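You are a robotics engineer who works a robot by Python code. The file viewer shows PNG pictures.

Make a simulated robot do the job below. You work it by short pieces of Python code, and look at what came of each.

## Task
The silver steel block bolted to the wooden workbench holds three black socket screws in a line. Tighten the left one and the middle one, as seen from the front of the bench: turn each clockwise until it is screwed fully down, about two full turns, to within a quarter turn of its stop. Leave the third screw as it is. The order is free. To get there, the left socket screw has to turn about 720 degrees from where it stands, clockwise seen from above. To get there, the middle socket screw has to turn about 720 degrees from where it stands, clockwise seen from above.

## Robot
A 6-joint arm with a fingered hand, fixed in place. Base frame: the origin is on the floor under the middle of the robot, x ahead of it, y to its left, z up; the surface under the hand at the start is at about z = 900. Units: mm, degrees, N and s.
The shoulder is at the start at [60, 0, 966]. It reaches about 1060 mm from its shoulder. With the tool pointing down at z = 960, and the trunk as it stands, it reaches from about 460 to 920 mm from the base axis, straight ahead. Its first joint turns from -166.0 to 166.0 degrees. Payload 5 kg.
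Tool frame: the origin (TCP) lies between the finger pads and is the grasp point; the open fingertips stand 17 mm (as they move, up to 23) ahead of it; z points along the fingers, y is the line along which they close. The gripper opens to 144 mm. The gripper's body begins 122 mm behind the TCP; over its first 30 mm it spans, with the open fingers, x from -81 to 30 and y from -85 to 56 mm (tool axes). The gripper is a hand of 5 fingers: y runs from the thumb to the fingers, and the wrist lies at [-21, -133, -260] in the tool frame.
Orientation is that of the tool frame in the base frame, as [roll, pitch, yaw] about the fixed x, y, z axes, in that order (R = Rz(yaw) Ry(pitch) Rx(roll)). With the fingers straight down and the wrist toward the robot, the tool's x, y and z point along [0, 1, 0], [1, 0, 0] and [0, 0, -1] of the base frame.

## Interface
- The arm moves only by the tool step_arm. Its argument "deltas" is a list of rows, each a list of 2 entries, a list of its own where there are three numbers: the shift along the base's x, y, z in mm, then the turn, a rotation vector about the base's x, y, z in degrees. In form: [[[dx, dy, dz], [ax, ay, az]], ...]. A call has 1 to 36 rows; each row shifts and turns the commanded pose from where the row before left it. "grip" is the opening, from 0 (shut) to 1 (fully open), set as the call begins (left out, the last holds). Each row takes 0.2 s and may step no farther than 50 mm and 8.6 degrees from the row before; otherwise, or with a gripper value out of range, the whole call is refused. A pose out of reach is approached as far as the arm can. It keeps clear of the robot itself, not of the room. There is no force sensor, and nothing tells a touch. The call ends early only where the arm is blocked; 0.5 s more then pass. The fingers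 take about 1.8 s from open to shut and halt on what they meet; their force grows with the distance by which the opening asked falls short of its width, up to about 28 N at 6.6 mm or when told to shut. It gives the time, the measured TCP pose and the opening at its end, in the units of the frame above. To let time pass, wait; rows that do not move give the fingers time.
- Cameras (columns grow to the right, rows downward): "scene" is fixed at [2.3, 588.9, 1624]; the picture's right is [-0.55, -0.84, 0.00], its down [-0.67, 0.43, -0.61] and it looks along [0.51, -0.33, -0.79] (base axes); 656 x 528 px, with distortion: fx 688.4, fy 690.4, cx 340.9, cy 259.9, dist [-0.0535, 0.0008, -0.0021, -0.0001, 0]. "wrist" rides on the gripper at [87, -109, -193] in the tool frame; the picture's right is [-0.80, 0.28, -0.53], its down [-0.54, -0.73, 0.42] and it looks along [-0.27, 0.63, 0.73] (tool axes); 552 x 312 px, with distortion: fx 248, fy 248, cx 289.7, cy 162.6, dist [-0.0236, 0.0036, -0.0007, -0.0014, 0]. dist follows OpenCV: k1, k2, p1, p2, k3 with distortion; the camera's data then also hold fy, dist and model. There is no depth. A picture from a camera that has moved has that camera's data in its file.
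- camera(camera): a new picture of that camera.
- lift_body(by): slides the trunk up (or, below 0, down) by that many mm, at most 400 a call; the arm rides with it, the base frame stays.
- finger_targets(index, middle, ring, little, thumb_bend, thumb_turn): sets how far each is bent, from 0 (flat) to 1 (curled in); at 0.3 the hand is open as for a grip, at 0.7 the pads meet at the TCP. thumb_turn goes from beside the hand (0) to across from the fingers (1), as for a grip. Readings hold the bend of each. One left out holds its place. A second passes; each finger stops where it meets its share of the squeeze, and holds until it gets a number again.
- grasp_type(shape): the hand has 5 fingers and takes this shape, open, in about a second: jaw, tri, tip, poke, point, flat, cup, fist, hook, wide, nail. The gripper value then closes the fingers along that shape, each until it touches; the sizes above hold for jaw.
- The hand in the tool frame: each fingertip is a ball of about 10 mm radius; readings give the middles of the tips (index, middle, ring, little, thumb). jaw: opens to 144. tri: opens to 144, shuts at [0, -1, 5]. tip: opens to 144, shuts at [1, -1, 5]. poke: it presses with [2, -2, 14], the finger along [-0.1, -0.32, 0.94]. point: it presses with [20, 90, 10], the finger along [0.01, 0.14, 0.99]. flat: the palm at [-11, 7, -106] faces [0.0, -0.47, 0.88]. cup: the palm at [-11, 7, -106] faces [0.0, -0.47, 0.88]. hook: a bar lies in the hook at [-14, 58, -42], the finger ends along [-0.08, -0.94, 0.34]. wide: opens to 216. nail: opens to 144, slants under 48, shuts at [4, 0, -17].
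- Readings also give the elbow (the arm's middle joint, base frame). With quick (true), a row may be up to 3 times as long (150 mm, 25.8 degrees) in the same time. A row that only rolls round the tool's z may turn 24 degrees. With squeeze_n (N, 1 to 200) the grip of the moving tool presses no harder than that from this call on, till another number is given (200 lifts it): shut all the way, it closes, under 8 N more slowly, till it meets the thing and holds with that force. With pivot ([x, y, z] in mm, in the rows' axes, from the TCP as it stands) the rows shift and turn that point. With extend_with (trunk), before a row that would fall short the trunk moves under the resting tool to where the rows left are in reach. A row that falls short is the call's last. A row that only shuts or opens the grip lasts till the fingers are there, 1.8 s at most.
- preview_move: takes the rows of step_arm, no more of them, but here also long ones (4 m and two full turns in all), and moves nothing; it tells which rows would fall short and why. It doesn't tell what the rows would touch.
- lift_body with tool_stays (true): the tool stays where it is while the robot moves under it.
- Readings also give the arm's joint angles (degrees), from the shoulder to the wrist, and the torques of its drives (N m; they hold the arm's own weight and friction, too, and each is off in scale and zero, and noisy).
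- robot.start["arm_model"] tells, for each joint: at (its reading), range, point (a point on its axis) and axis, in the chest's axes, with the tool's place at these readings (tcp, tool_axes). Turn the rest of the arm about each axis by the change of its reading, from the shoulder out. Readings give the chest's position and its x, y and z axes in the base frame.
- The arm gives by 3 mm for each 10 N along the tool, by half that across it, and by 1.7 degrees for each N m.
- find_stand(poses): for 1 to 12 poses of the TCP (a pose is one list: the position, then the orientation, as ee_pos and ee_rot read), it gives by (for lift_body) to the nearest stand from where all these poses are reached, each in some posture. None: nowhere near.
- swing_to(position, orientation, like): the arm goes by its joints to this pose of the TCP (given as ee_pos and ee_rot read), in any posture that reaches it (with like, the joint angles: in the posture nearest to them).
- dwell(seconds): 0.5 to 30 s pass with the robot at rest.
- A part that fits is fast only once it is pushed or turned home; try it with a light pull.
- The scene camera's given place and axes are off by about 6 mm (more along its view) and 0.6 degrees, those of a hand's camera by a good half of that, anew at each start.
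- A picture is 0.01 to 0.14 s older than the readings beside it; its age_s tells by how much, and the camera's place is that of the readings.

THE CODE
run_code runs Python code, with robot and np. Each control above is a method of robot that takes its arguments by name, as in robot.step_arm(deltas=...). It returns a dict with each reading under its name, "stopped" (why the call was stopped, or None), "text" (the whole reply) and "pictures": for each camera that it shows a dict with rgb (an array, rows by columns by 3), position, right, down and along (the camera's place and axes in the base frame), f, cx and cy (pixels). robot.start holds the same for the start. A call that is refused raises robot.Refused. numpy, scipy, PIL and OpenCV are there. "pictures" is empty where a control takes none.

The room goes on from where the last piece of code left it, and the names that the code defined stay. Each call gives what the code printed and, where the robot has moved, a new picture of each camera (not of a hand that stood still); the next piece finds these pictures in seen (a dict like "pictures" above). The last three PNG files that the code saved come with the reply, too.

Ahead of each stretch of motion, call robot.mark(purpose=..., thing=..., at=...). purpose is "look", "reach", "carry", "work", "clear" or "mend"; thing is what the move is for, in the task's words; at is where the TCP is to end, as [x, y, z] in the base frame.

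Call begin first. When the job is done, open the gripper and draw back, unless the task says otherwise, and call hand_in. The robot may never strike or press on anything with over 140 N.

Request:
begin()

```text
The code runs in /workdir/runs/start0.
t: 0.0
ee_pos: [470.9, 263.4, 1140.3]
ee_rot: [180.0, 0.1, 90.0]
grip_width: 143.6
shape: jaw
bend: [0.3, 0.3, 0.3, 0.3, 0.3, 0.97]
fingertips: [[9.1, 80.5, 5.2], [-16.5, 82.0, 6.1], [-39.6, 83.3, 0.4], [-61.3, 80.9, -25.4], [0.1, -83.4, 2.8]]
joint angles: [-41.0, -12.4, 0.0, 96.7, -48.2, 80.6, 21.7]
joint torques: [0.64, -14.17, -2.04, -17.87, -1.64, -1.93, 0.12]
elbow: [34.2, -24.1, 1320.5]
trunk travel left (down, up): [-375.0, 215.0]
chest position: [-0.4, 0.9, 964.8]
chest axes: [[1.0, 0.0, -0.0003], [0.0, 1.0, -0.0009], [0.0003, 0.0009, 1.0]]
at 0 s; pictures: scene, wrist
```

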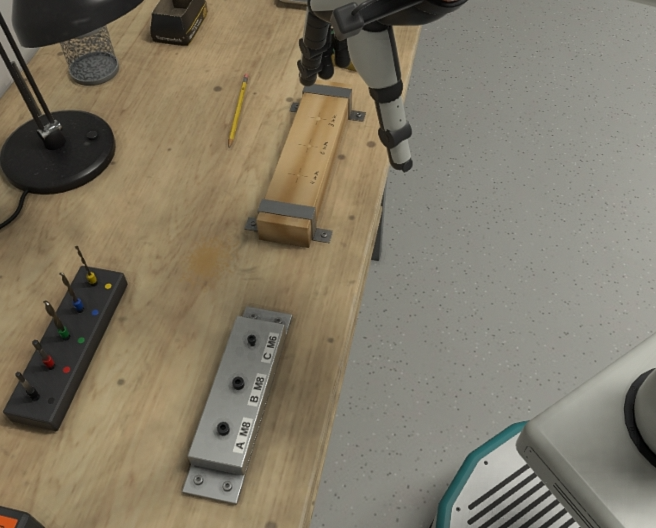

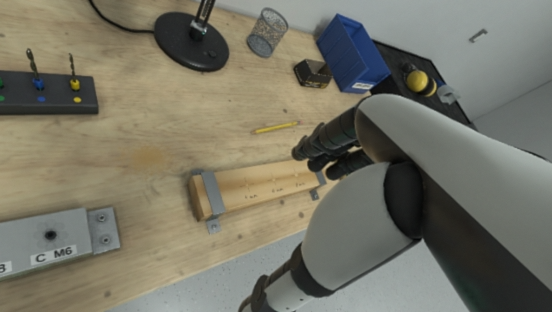

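```python
import numpy as np, cv2
from PIL import Image
print(robot.start.keys())
for k,v in robot.start.items():
    if k not in('pictures','text'): print(k, v)
for n,p in robot.start['pictures'].items():
    print(n,{k:v for k,v in p.items() if k!='rgb'})
def save(name,rgb,box=None,s=2):
    im=Image.fromarray(np.asarray(rgb).astype(np.uint8))
    if box: im=im.crop(box)
    im=im.resize((int(im.width*s),int(im.height*s)),Image.BICUBIC)
    im.save(name)
save('s.png',robot.start['pictures']['scene']['rgb'],s=2)
save('w.png',robot.start['pictures']['wrist']['rgb'],s=2.5)
```

```text
dict_keys(['stopped', 'text', 't', 'ee_pos', 'ee_rot', 'grip_width', 'shape', 'bend', 'fingertips', 'joint angles', 'joint torques', 'elbow', 'trunk travel left (down, up)', 'chest position', 'chest axes', 'pictures', 'arm_model'])
stopped None
t 0.0
ee_pos [470.9, 263.4, 1140.3]
ee_rot [180.0, 0.1, 90.0]
grip_width 143.6
shape jaw
bend [0.3, 0.3, 0.3, 0.3, 0.3, 0.97]
fingertips [[9.1, 80.5, 5.2], [-16.5, 82.0, 6.1], [-39.6, 83.3, 0.4], [-61.3, 80.9, -25.4], [0.1, -83.4, 2.8]]
joint angles [-41.0, -12.4, 0.0, 96.7, -48.2, 80.6, 21.7]
joint torques [0.64, -14.17, -2.04, -17.87, -1.64, -1.93, 0.12]
elbow [34.2, -24.1, 1320.5]
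trunk travel left (down, up) [-375.0, 215.0]
chest position [-0.4, 0.9, 964.8]
chest axes [[1.0, 0.0, -0.0003], [0.0, 1.0, -0.0009], [0.0003, 0.0009, 1.0]]
arm_model {'at': [-41.02, -12.39, 0.0, 96.65, -48.17, 80.64, 21.74], 'range': [[-164.0, 164.0], [-84.0, 118.0], [0.0, 0.0], [2.0, 147.0], [-164.0, 164.0], [-164.0, 164.0], [-172.0, 172.0]], 'point': [[59.8, -0.7, -171.4], [59.7, -0.9, 0.3], [42.5, -15.9, 103.9], [31.2, -25.9, 354.1], [126.8, 57.2, 406.3], [336.2, 239.3, 434.4], [378.3, 239.4, 378.5]], 'axis': [[0.0003, 0.0009, -1.0], [-0.6563, 0.7545, 0.0005], [0.0, 0.0, 0.0], [-0.6563, 0.7545, 0.0005], [0.7507, 0.6529, 0.1008], [0.0454, 0.8052, -0.5912], [0.6021, 0.001, -0.7984]], 'slides': [False, False, False, False, False, False, False], 'tcp': [469.6, 261.0, 174.3], 'tool_axes': [[0.0005, 1.0, 0.0016], [1.0, -0.0005, 0.0003], [0.0003, 0.0016, -1.0]]}
scene {'position': array([   2.3,  588.9, 1624. ]), 'right': array([-0.5454, -0.8382,  0.    ]), 'down': array([-0.6655,  0.4331, -0.6079]), 'along': array([ 0.5095, -0.3315, -0.794 ]), 'f': 688.4, 'cx': 340.9, 'cy': 259.9, 'fy': 690.4, 'dist': array([-0.0535,  0.0008, -0.0021, -0.0001,  0.    ]), 'model': 'radial', 'age_s': 0.054}
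wrist {'position': array([ 361.5,  351.1, 1333. ]), 'right': array([ 0.284 , -0.7961,  0.5344]), 'down': array([-0.7264, -0.5425, -0.422 ]), 'along': array([ 0.6259, -0.2684, -0.7322]), 'f': 248.0, 'cx': 289.7, 'cy': 162.6, 'fy': 248.0, 'dist': array([-0.0236,  0.0036, -0.0007, -0.0014,  0.    ]), 'model': 'radial', 'age_s': 0.019}
at 0 s; pictures: s.png, w.png
```

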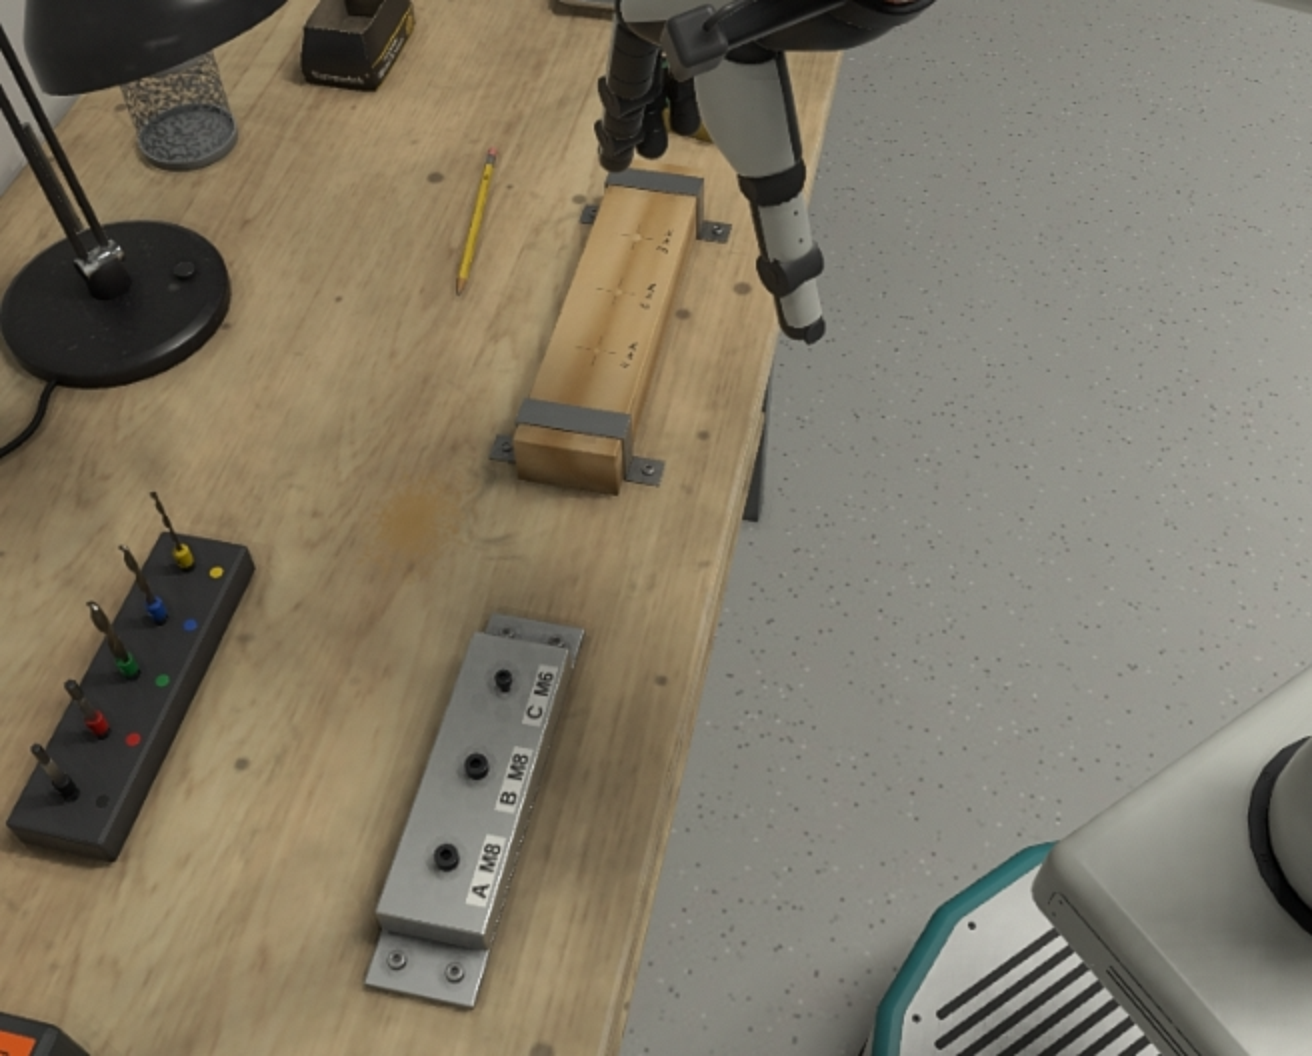

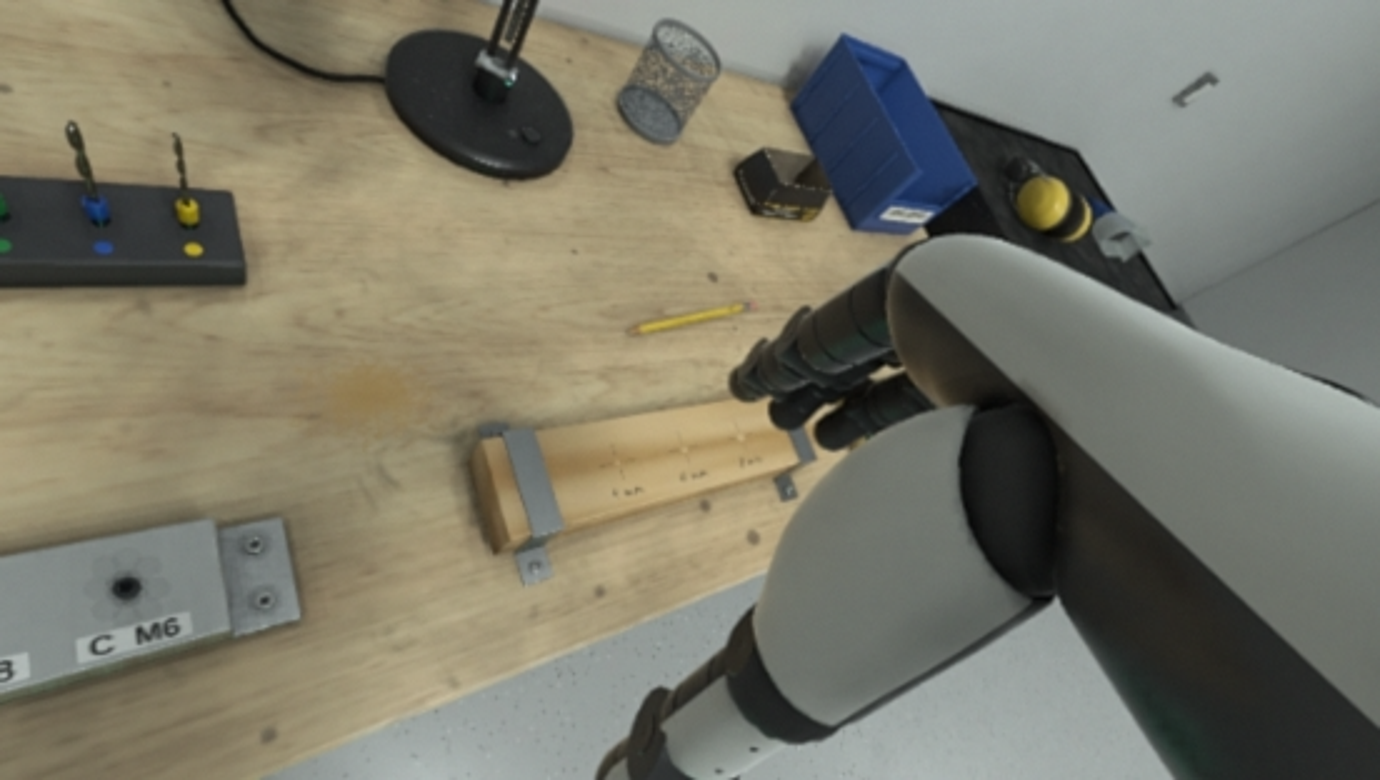

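```python
def ray(p,uv):
    K=np.array([[p['f'],0,p['cx']],[0,p.get('fy',p['f']),p['cy']],[0,0,1.]])
    x=cv2.undistortPoints(np.array([[uv]],float),K,np.array(p['dist'],float))[0,0]
    d=np.array(p['right'])*x[0]+np.array(p['down'])*x[1]+np.array(p['along'])
    return np.array(p['position'],float),d/np.linalg.norm(d)
def onz(p,uv,z):
    o,d=ray(p,uv); return o+d*(z-o[2])/d[2]
def proj(p,X):
    K=np.array([[p['f'],0,p['cx']],[0,p.get('fy',p['f']),p['cy']],[0,0,1.]])
    R=np.array([p['right'],p['down'],p['along']],float)
    Xc=(np.atleast_2d(X)-np.array(p['position']))@R.T
    return cv2.projectPoints(Xc.astype(float),np.zeros(3),np.zeros(3),K,np.array(p['dist'],float))[0][:,0]
def tri(*obs):
    A=np.zeros((3,3));b=np.zeros(3)
    rs=[ray(p,uv) for p,uv in obs]
    for o,d in rs:
        M=np.eye(3)-np.outer(d,d);A+=M;b+=M@o
    X=np.linalg.solve(A,b)
    return X,[np.linalg.norm(np.cross(X-o,d)) for o,d in rs]
np.set_printoptions(precision=1,suppress=True)
S0=robot.start['pictures']['scene'];W0=robot.start['pictures']['wrist']
print('C',tri((S0,(252,340.5)),(W0,(50.4,234.8))))
print('bolt',tri((S0,(254,317)),(W0,(101.6,217.6))),tri((S0,(278.5,320)),(W0,(105.6,240))))
print('pencil tip',tri((S0,(229.5,146.5)),(W0,(251.6,132.8))))
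print('yellow dot',tri((S0,(108,286)),(W0,(77.2,99.6))))
for n,uv in dict(A=(223,428),B=(238,383),C=(252,340.5)).items(): print(n,onz(S0,uv,945))
for n,uv in dict(orange=(10,520),behind=(345,55),e1=(312,527),e2=(422,25),lamp=(57,150),red=(48,362),black=(33,394)).items(): print(n,onz(S0,uv,900))
save('a.png',S0['rgb'],(280,0,440,120),6)
save('b.png',S0['rgb'],(0,230,160,528),4)
save('c.png',S0['rgb'],(170,290,310,510),5)
```

```text
C (array([399.4, 451.9, 938.9]), [np.float64(0.7299887367200345), np.float64(0.7299887367200497)])
bolt (array([446.4, 427.4, 906.6]), [np.float64(0.6333285973829847), np.float64(0.6333285973831749)]) (array([423.3, 404.6, 910.5]), [np.float64(1.2993598809776628), np.float64(1.299359880977522)])
pencil tip (array([757.9, 303.5, 881.9]), [np.float64(0.6574352904470894), np.float64(0.6574352904471628)])
yellow dot (array([575.5, 563.3, 923.4]), [np.float64(0.7572711595952144), np.float64(0.7572711595954977)])
A [319.4 530.6 945. ]
B [357.4 492.5 945. ]
C [396.4 453.6 945. ]
orange [368.7 763.3 900. ]
behind [834.1  39.3 900. ]
e1 [193.4 500.1 900. ]
e2 [ 832.8 -126.1  900. ]
lamp [878.9 535.  900. ]
red [529.3 666.  900. ]
black [497.7 695.2 900. ]
at 0 s; pictures: a.png, b.png, c.png
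```

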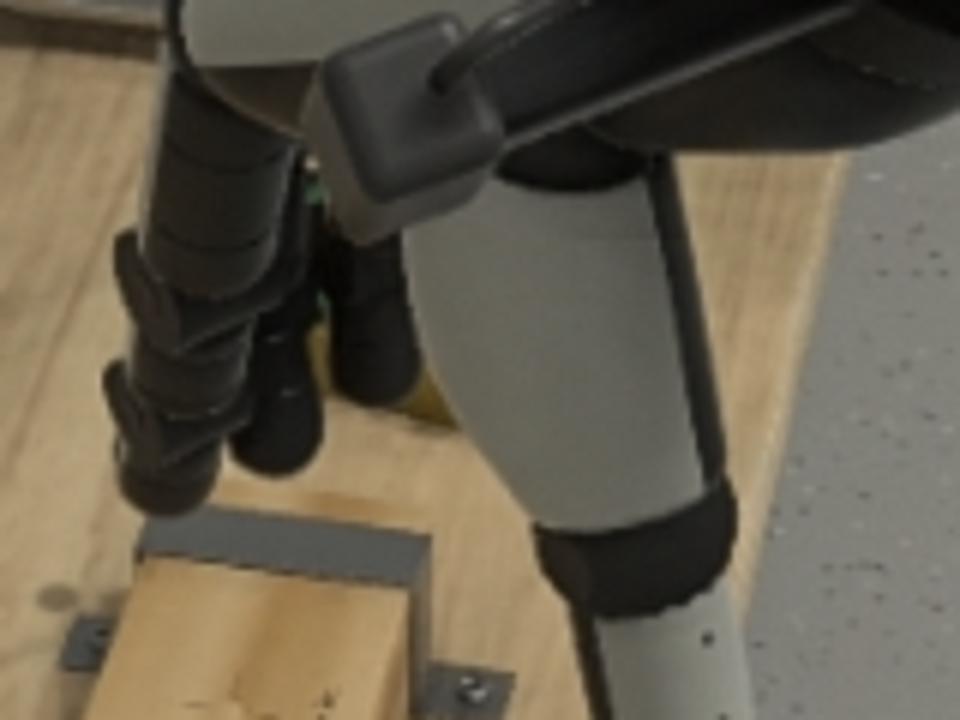

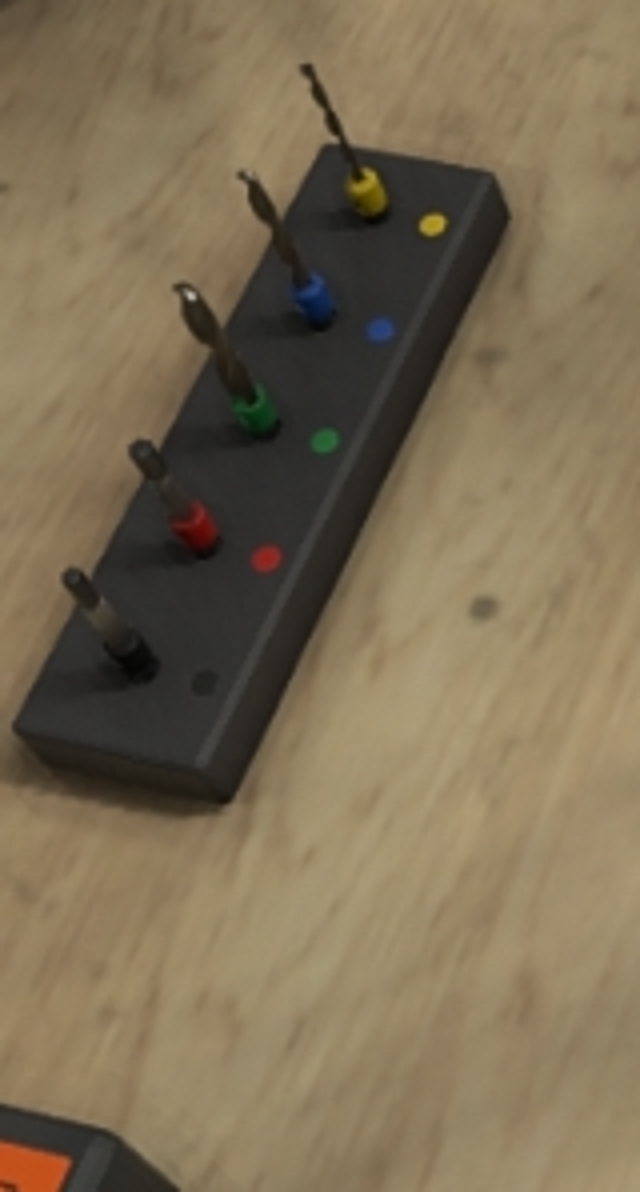

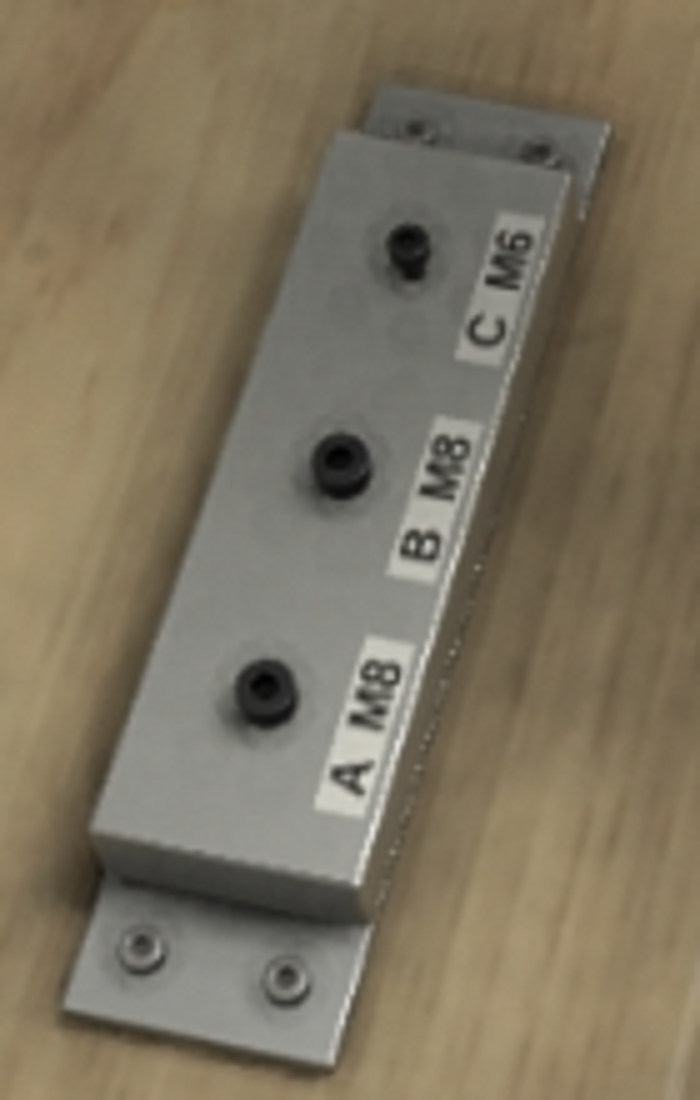

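```python
from scipy.spatial.transform import Rotation as Rot, Slerp
def Rof(rpy): return Rot.from_euler('xyz',rpy,degrees=True)
def Rz(a): return Rot.from_euler('z',a,degrees=True)
cmd={'p':np.array(robot.start['ee_pos'],float),'R':Rof([180,0,90])}
last=robot.start
def rows_to(p,R,p0=None,R0=None,vmax=35,wmax=7.5,n=None,ease=True):
    p0=cmd['p'] if p0 is None else p0; R0=cmd['R'] if R0 is None else R0
    d=np.array(p,float)-p0; rv=(R*R0.inv()).as_rotvec(degrees=True)
    if n is None:
        n=max(1,int(np.ceil(max(np.linalg.norm(d)/vmax,np.linalg.norm(rv)/wmax))))
        if ease and n>2: n+=1
    w=np.ones(n)
    if ease and n>3: w[0]=w[-1]=0.5
    w/=w.sum()
    return [[(d*k).tolist(),(rv*k).tolist()] for k in w]
def show(r):
    print({k:r[k] for k in ('t','stopped','ee_pos','ee_rot','grip_width','joint angles','joint torques') if k in r})
def run(rows,**kw):
    global last
    r=robot.step_arm(deltas=rows,**kw)
    for d,a in rows:
        cmd['p']=cmd['p']+np.array(d); cmd['R']=Rot.from_rotvec(a,degrees=True)*cmd['R']
    last=r; show(r); print('cmd',cmd['p'],cmd['R'].as_euler('xyz',degrees=True))
    return r
tp=[365,485,1030]; tR=Rof([180,0,135])
rows=rows_to(tp,tR)
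print(robot.preview_move(deltas=rows)['text'])
robot.mark(purpose='look',thing='socket screws and the tools on the bench',at=tp)
r=run(rows)
print(r['text'])
```

```text
every row is in reach
fingertips at the last pose, as now bent (base frame): [[415.0, 547.0, 1024.0], [434.0, 530.0, 1023.0], [451.0, 515.0, 1029.0], [464.0, 497.0, 1055.0], [306.0, 425.0, 1026.0]]
{'t': 3.0, 'stopped': None, 'ee_pos': [363.5, 482.8, 1030.7], 'ee_rot': [-179.9, -0.2, 134.8], 'grip_width': 143.6, 'joint angles': [-58.8, -2.5, 0.0, 102.1, -25.3, 52.2, 5.8], 'joint torques': [0.67, -19.33, -1.9, -18.6, -0.43, -2.02, 0.14]}
cmd [ 365.  485. 1030.] [180.   0. 135.]
t: 3.0
ee_pos: [363.5, 482.8, 1030.7]
ee_rot: [-179.9, -0.2, 134.8]
grip_width: 143.6
shape: jaw
bend: [0.3, 0.3, 0.3, 0.3, 0.3, 0.97]
fingertips: [[9.1, 80.5, 5.2], [-16.5, 82.0, 6.1], [-39.6, 83.3, 0.4], [-61.3, 80.9, -25.4], [0.1, -83.4, 2.8]]
joint angles: [-58.8, -2.5, 0.0, 102.1, -25.3, 52.2, 5.8]
joint torques: [0.67, -19.33, -1.9, -18.6, -0.43, -2.02, 0.14]
elbow: [72.3, 20.0, 1320.3]
joints allow a turn about the tool's z of: [110.0, -120.0]
trunk travel left (down, up): [-375.0, 215.0]
chest position: [-0.5, 1.3, 964.8]
chest axes: [[1.0, 0.0, -0.0002], [0.0, 1.0, -0.0013], [0.0002, 0.0013, 1.0]]
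at 3 s; pictures: scene, wrist
```

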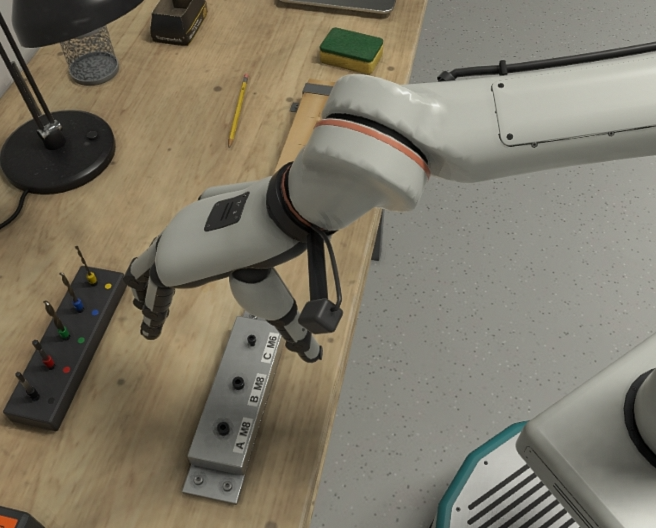

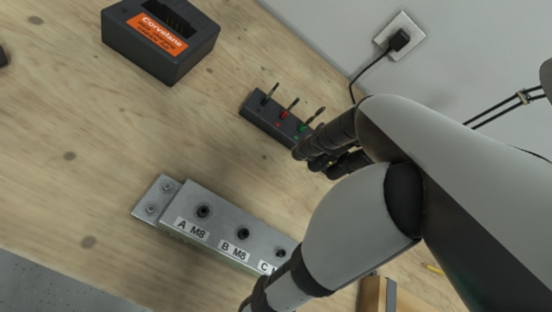

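```python
S1=seen['scene'];W1=seen['wrist']
save('w.png',W1['rgb'],s=2.6)
save('a.png',W1['rgb'],(150,170,300,290),8)
save('s.png',S1['rgb'],(200,0,460,130),4)
print({k:v for k,v in W1.items() if k!='rgb'})
print(onz(W1,(2,55),900))
for uv in [(0,0),(0,150),(0,250),(250,0),(100,0)]: print(uv,onz(W1,uv,900))
```

```text
{'position': array([ 226.8,  467.8, 1224.2]), 'right': array([ 0.8, -0.4,  0.5]), 'down': array([-0.1, -0.9, -0.4]), 'along': array([ 0.6,  0.3, -0.7]), 'f': 248.0, 'cx': 289.7, 'cy': 162.6, 'fy': 248.0, 'dist': array([-0.,  0., -0., -0.,  0.]), 'model': 'radial', 'age_s': 0.035}
[165.3 766.7 900. ]
(0, 0) [166.6 854.5 900. ]
(0, 150) [159.4 644.7 900. ]
(0, 250) [155.2 545.4 900. ]
(250, 0) [ 582.7 1012.1  900. ]
(100, 0) [272.1 893.7 900. ]
at 3 s; pictures: w.png, a.png, s.png
```

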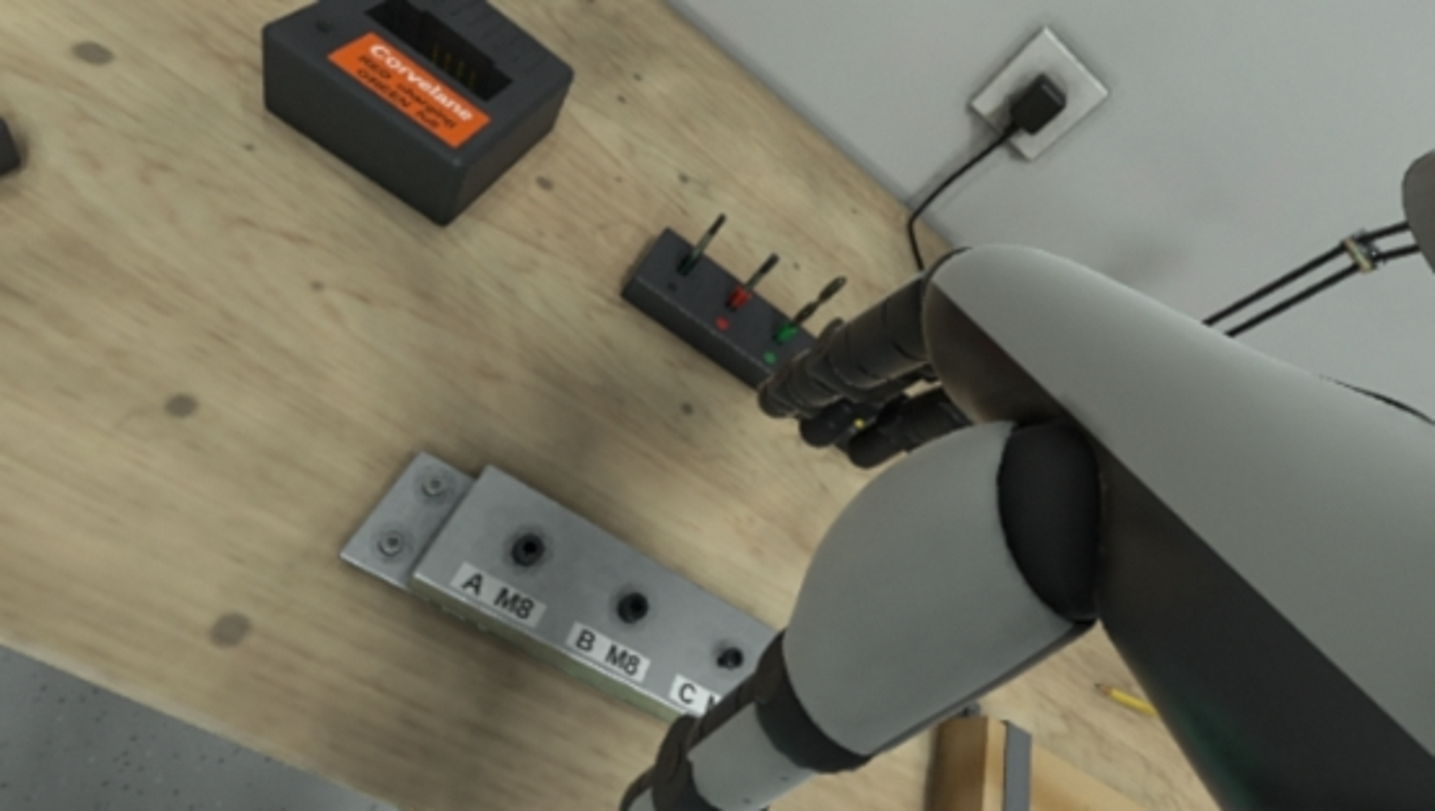

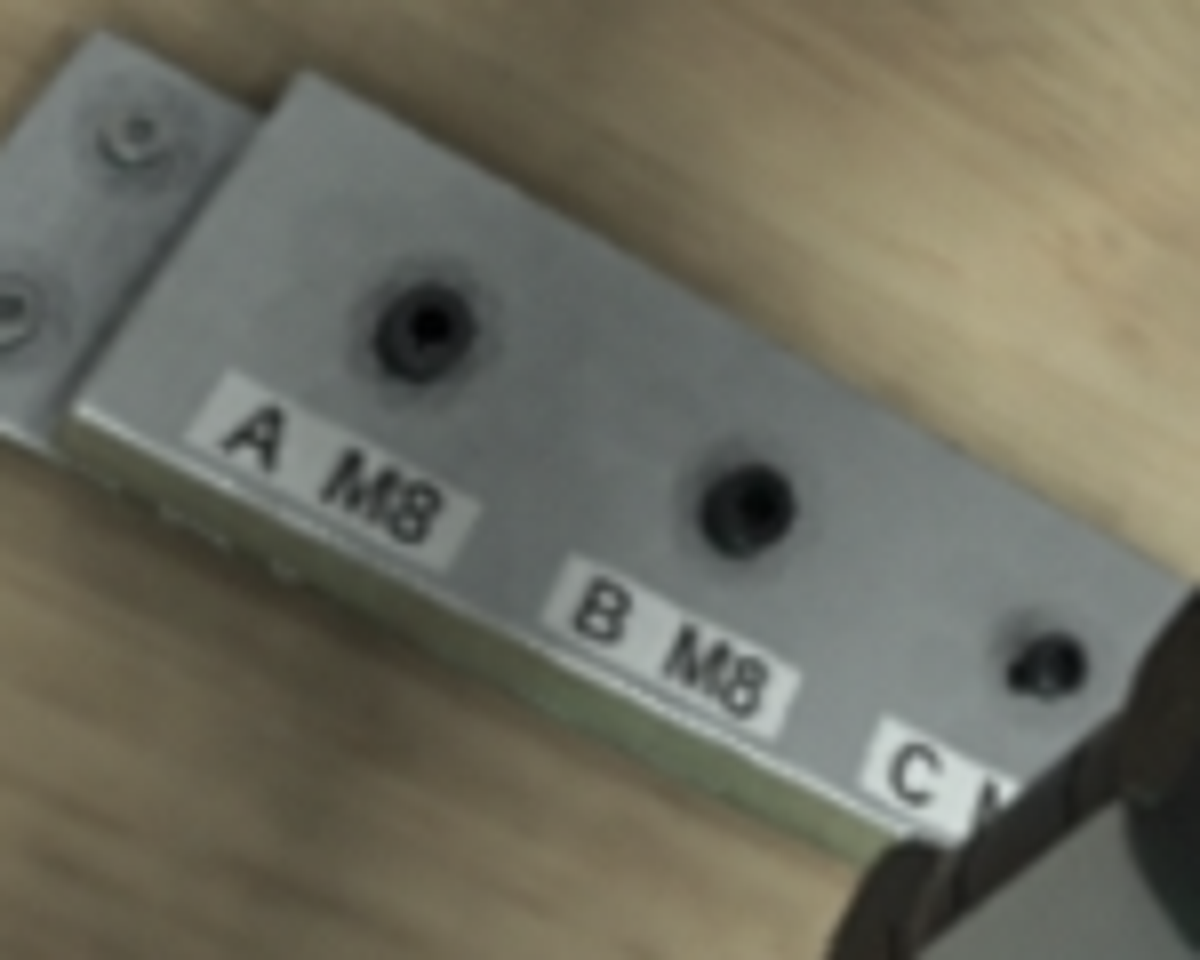

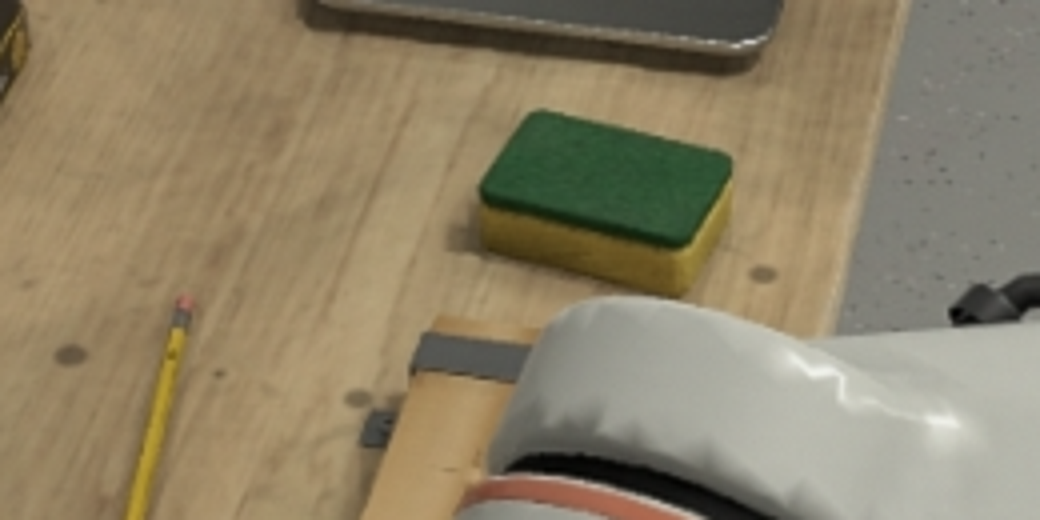

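```python
np.set_printoptions(precision=2,suppress=True)
print('A',tri((S1,(222.8,426.8)),(W1,(203.2,210.2))))
print('B',tri((S1,(237.6,381.3)),(W1,(243.7,232.8))))
print('C',tri((S1,(251.4,338.3)),(W1,(281.6,252.4))))
print('corner',tri((S1,(188,456)),(W1,(187.3,178.3))),tri((S1,(242,467)),(W1,(158.6,221))))
# lamp shade: rays
for z in (1150,1200,1250,1300,1350):
    print(z,onz(S1,(30,46),z),onz(S1,(140,2),z),onz(W1,(540,75),z))
for nm,P in (('A',[320,530,957]),('B',[358,492,957])):
    r1=rows_to(P,Rof([180,0,232]),n=1)
    rr=r1+[[[0,0,0],[0,0,-20]]]*10
    print(nm,robot.preview_move(deltas=rr)['text'])
```

```text
A (array([324.82, 528.89, 934.15]), [np.float64(0.9354920391060055), np.float64(0.9354920391059868)])
B (array([367.44, 489.25, 927.75]), [np.float64(0.9927596871433586), np.float64(0.992759687143563)])
C (array([413.19, 448.06, 920.87]), [np.float64(0.24892623579722248), np.float64(0.2489262357971309)])
corner (array([319.98, 574.5 , 924.71]), [np.float64(0.6796640320440599), np.float64(0.679664032043919)]) (array([278.57, 531.66, 924.23]), [np.float64(0.9318137758221602), np.float64(0.9318137758219511)])
1150 [ 763.34  523.57 1150.  ] [ 775.5   381.11 1150.  ] [3668.05  941.3  1150.  ]
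1200 [ 683.06  530.46 1200.  ] [ 693.93  403.03 1200.  ] [1349.15  622.23 1200.  ]
1250 [ 602.78  537.35 1250.  ] [ 612.37  424.95 1250.  ] [-969.75  303.16 1250.  ]
1300 [ 522.5   544.24 1300.  ] [ 530.81  446.86 1300.  ] [-3288.65   -15.91  1300.  ]
1350 [ 442.22  551.13 1350.  ] [ 449.25  468.78 1350.  ] [-5607.55  -334.99  1350.  ]
A every row is in reach
fingertips at the last pose, as now bent (base frame): [[370.0, 465.0, 951.0], [349.0, 451.0, 950.0], [330.0, 438.0, 956.0], [310.0, 429.0, 982.0], [275.0, 599.0, 953.0]]
B every row is in reach
fingertips at the last pose, as now bent (base frame): [[408.0, 427.0, 951.0], [387.0, 413.0, 950.0], [368.0, 400.0, 956.0], [348.0, 391.0, 982.0], [313.0, 561.0, 953.0]]
at 3 s; pictures: scene, wrist
```

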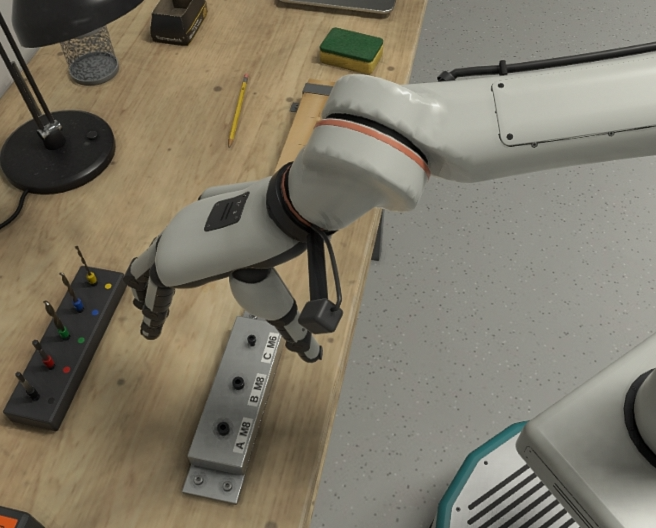

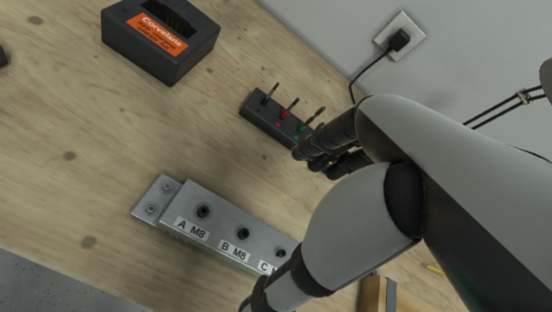

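```python
tp=[325,526,992]; tR=Rof([180,0,188])
robot.mark(purpose='reach',thing='left socket screw',at=[322,529,950])
r=robot.grasp_type(shape='tip'); print(r['text'])
rows=rows_to(tp,tR)
r=run(rows,grip=0.22)
print(r['text'])
W2=r['pictures']['wrist'];S2=r['pictures']['scene'];R2=r
save('w.png',W2['rgb'],s=2.6)
save('s.png',S2['rgb'],(100,250,400,528),4)
```

```text
t: 3.9
ee_pos: [363.5, 482.8, 1030.6]
ee_rot: [-179.9, -0.2, 134.8]
grip_width: 136.0
shape: tip
bend: [0.31, 0.92, 0.94, 0.93, 0.31, 0.97]
fingertips: [[0.8, 81.1, 4.0], [-12.5, -5.4, -65.3], [-35.4, -9.5, -76.4], [-51.5, -12.9, -80.3], [0.1, -83.4, 2.8]]
joint angles: [-58.9, -2.5, 0.0, 102.1, -25.4, 52.3, 5.9]
joint torques: [0.55, -19.72, -1.85, -18.74, -0.38, -1.99, 0.06]
elbow: [72.3, 20.0, 1320.3]
trunk travel left (down, up): [-375.0, 215.0]
chest position: [-0.5, 1.3, 964.8]
chest axes: [[1.0, 0.0, -0.0002], [0.0, 1.0, -0.0014], [0.0002, 0.0014, 1.0]]
{'t': 6.2, 'stopped': None, 'ee_pos': [327.1, 523.7, 990.3], 'ee_rot': [179.9, 0.0, -172.0], 'grip_width': 28.8, 'joint angles': [-52.1, 8.2, 0.0, 95.5, 15.9, 62.4, -77.3], 'joint torques': [0.91, -23.46, -1.81, -17.56, 2.02, -0.31, 0.2]}
cmd [325. 526. 992.] [ 180.    0. -172.]
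t: 6.2
ee_pos: [327.1, 523.7, 990.3]
ee_rot: [179.9, 0.0, -172.0]
grip_width: 28.8
shape: tip
bend: [0.69, 0.94, 0.96, 0.97, 0.62, 1.0]
fingertips: [[2.3, 15.5, 3.0], [-11.4, -4.7, -68.0], [-34.9, -10.3, -81.1], [-51.2, -10.6, -90.2], [0.6, -18.6, 2.8]]
joint angles: [-52.1, 8.2, 0.0, 95.5, 15.9, 62.4, -77.3]
joint torques: [0.91, -23.46, -1.81, -17.56, 2.02, -0.31, 0.2]
elbow: [116.3, 70.3, 1313.8]
joints allow a turn about the tool's z of: [160.0, -70.0]
trunk travel left (down, up): [-375.0, 215.0]
chest position: [-0.4, 1.7, 966.0]
chest axes: [[1.0, 0.0, -0.0004], [0.0, 1.0, -0.0016], [0.0004, 0.0016, 1.0]]
Traceback (most recent call last):
  File "code6", line 8, in <module>
    W2=r['pictures']['wrist'];S2=r['pictures']['scene'];R2=r
       ~~~~~~~~~~~~~^^^^^^^^^
KeyError: 'wrist'
at 6 s; pictures: scene, wrist
```

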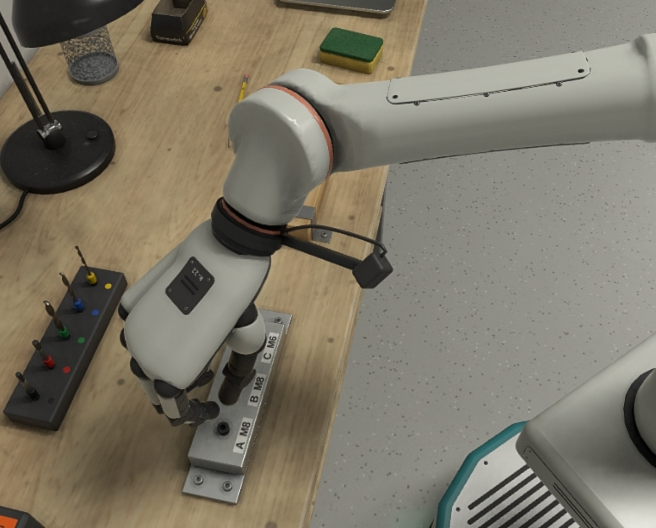

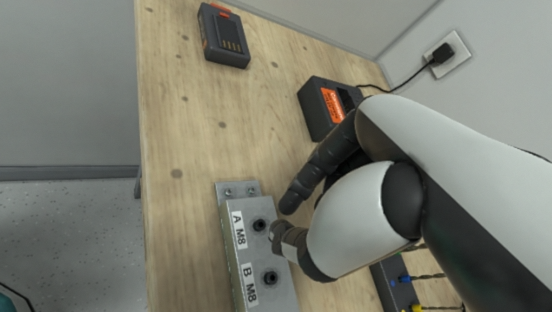

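```python
W2=seen['wrist'];S2=seen['scene'];R2=r
print({k:v for k,v in W2.items() if k!='rgb'})
def grid(name,rgb,box,s=10,step=10,gamma=1.0,pts=None):
    a=np.asarray(rgb).astype(float)/255
    a=(a**gamma*255).astype(np.uint8)
    x0,y0,x1,y1=box
    c=cv2.resize(a[y0:y1,x0:x1],None,fx=s,fy=s,interpolation=cv2.INTER_CUBIC).copy()
    for x in range((x0+step-1)//step*step,x1,step):
        X=int((x-x0+.5)*s); cv2.line(c,(X,0),(X,12),(255,255,0),1); cv2.putText(c,str(x),(X-12,24),0,0.4,(255,255,0),1)
    for y in range((y0+step-1)//step*step,y1,step):
        Y=int((y-y0+.5)*s); cv2.line(c,(0,Y),(12,Y),(255,255,0),1); cv2.putText(c,str(y),(14,Y+4),0,0.4,(255,255,0),1)
    if pts is not None:
        for q in pts:
            col=(255,0,0) if len(q)==2 else q[2]
            cv2.circle(c,(int(round((q[0]-x0+.5)*s)),int(round((q[1]-y0+.5)*s))),1,col,-1)
    if name: Image.fromarray(c).save(name)
    return c
grid('a.png',W2['rgb'],(200,170,330,312),8,gamma=0.7)
grid('b.png',S0['rgb'],(175,295,305,510),6,gamma=0.7)
grid('c.png',W1['rgb'],(125,165,305,285),7,gamma=0.7)
print(tri((W1,(203.6,210.2)),(W2,(259.5,225.5))),tri((W1,(243.7,232.8)),(W2,(270.5,278))))
```

```text
{'position': array([ 254.1,  402.5, 1183.9]), 'right': array([0.75, 0.39, 0.54]), 'down': array([ 0.64, -0.64, -0.42]), 'along': array([ 0.18,  0.66, -0.73]), 'f': 248.0, 'cx': 289.7, 'cy': 162.6, 'fy': 248.0, 'dist': array([-0.02,  0.  , -0.  , -0.  ,  0.  ]), 'model': 'radial', 'age_s': 0.033}
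(array([325.16, 529.12, 929.42]), [np.float64(0.7639016740167708), np.float64(0.7639016740167636)]) (array([364.73, 488.75, 929.58]), [np.float64(0.707878117090014), np.float64(0.7078781170898587)])
at 6 s; pictures: a.png, b.png, c.png
```

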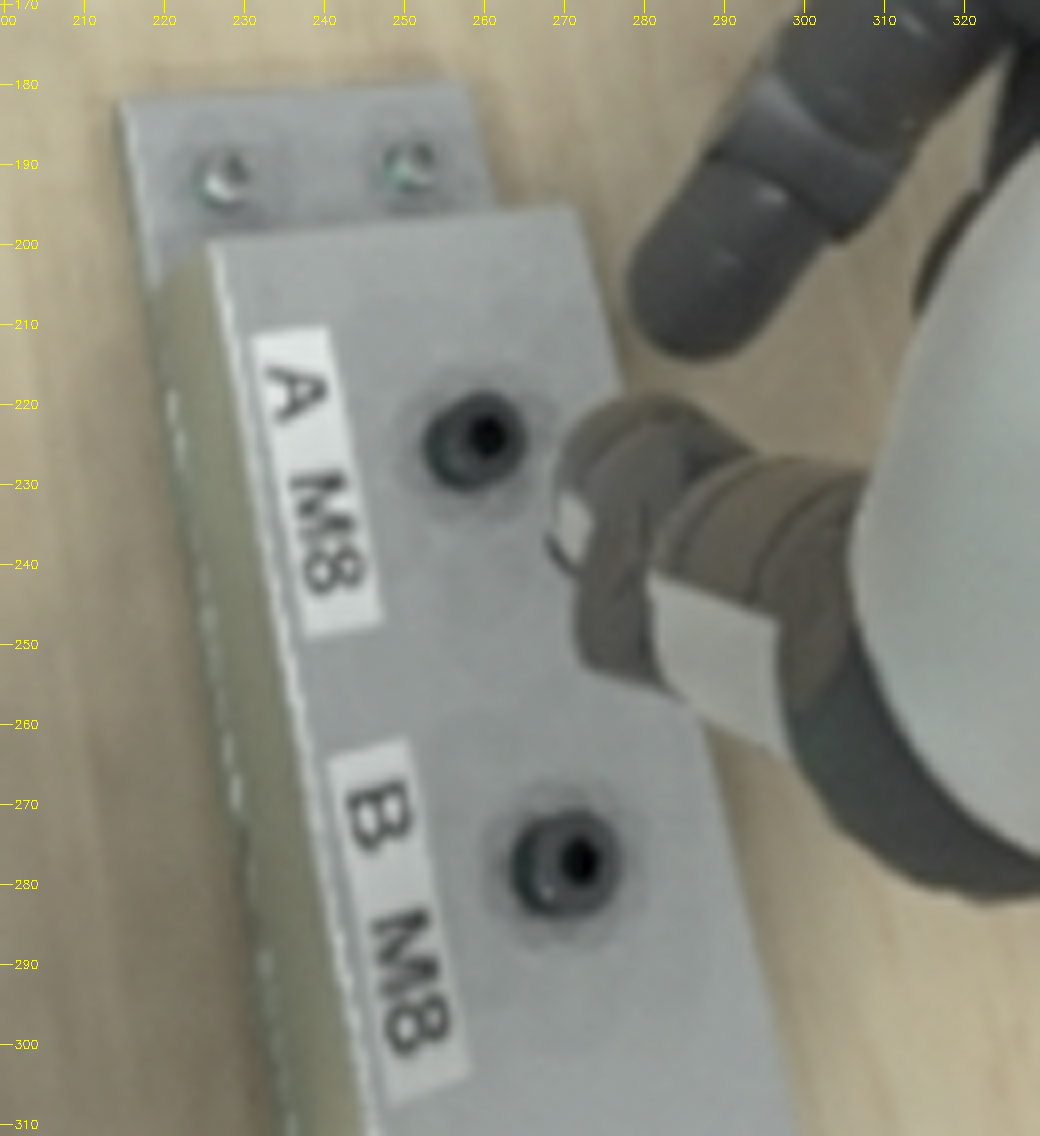

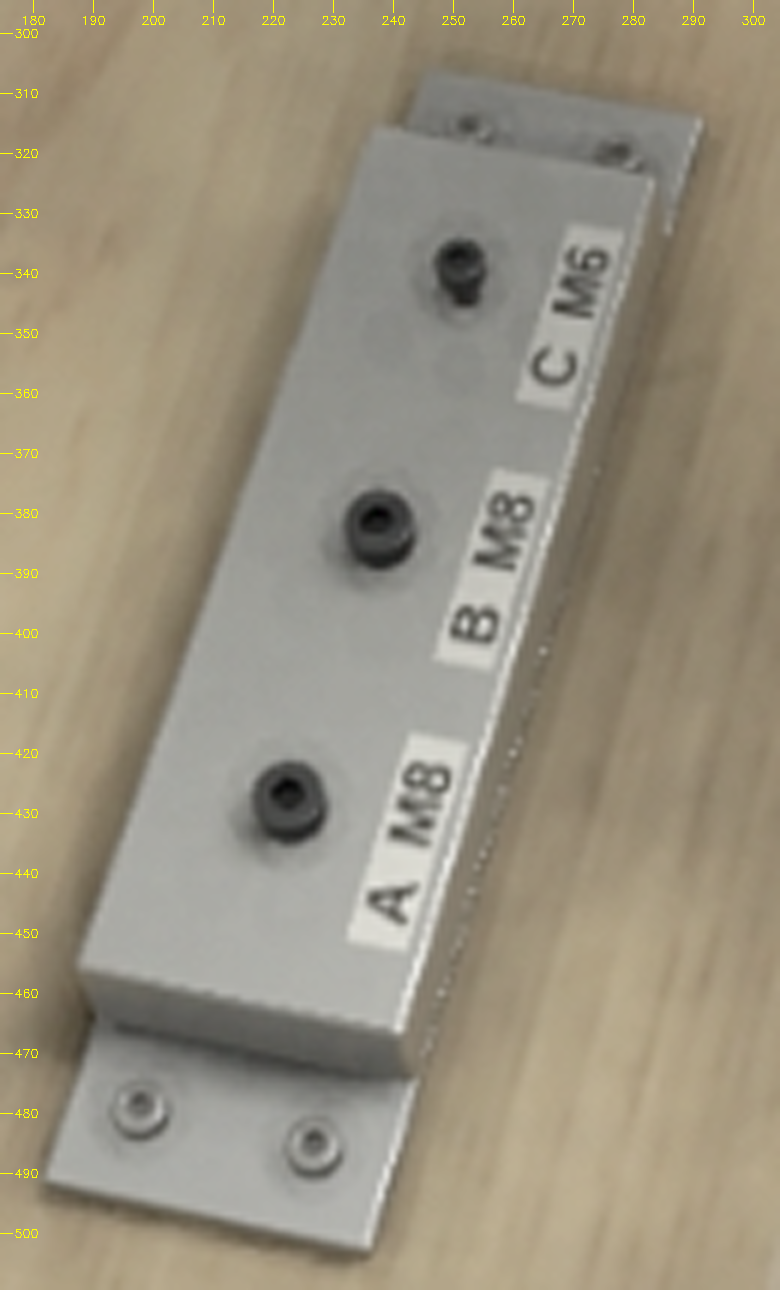

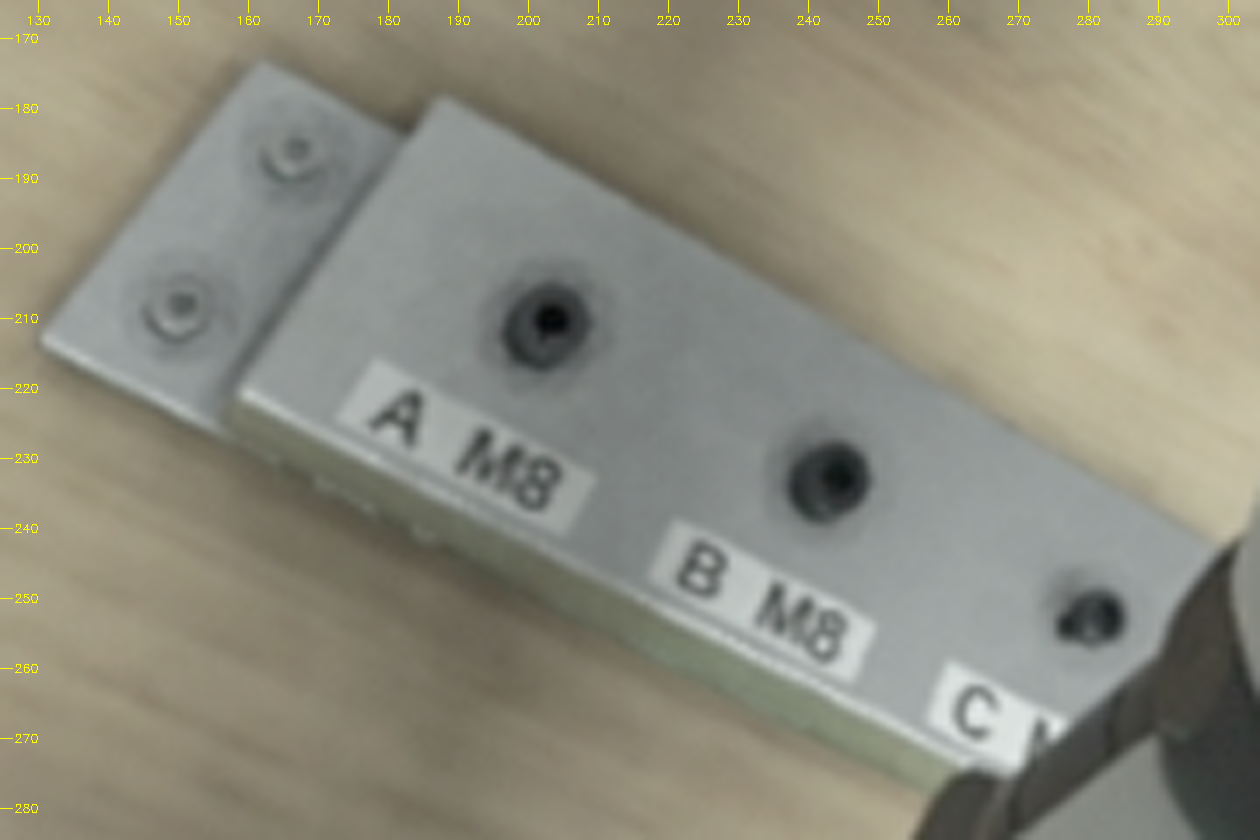

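```python
def tips_base(r):
    return np.array(r['ee_pos'])+Rof(r['ee_rot']).apply(np.array(r['fingertips']))
c2=robot.camera(camera='wrist'); print({k:v for k,v in c2.items() if k not in('pictures','text')})
T2=tips_base(R2); print(T2)
print(proj(W2,T2),proj(S2,T2))
grid('a.png',W2['rgb'],(240,170,330,270),10,gamma=0.6,pts=proj(W2,T2[[0,4]]))
grid('b.png',S2['rgb'],(170,360,270,450),10,gamma=0.6,pts=proj(S2,T2[[0,4]]))
grid('c.png',W0['rgb'],(0,190,130,290),9,gamma=0.8)
```

```text
{'stopped': None, 'taken': ''}
[[ 322.66  538.73  987.33]
 [ 339.06  520.51 1058.29]
 [ 363.11  518.22 1071.38]
 [ 379.3   520.17 1080.48]
 [ 329.09  505.2   987.47]]
[[288.93 202.54]
 [346.45 204.97]
 [381.82 222.04]
 [407.7  230.  ]
 [279.81 234.4 ]] [[208.37 412.15]
 [206.21 356.21]
 [194.83 329.27]
 [183.81 312.77]
 [234.98 390.74]]
at 6 s; pictures: a.png, b.png, c.png
```

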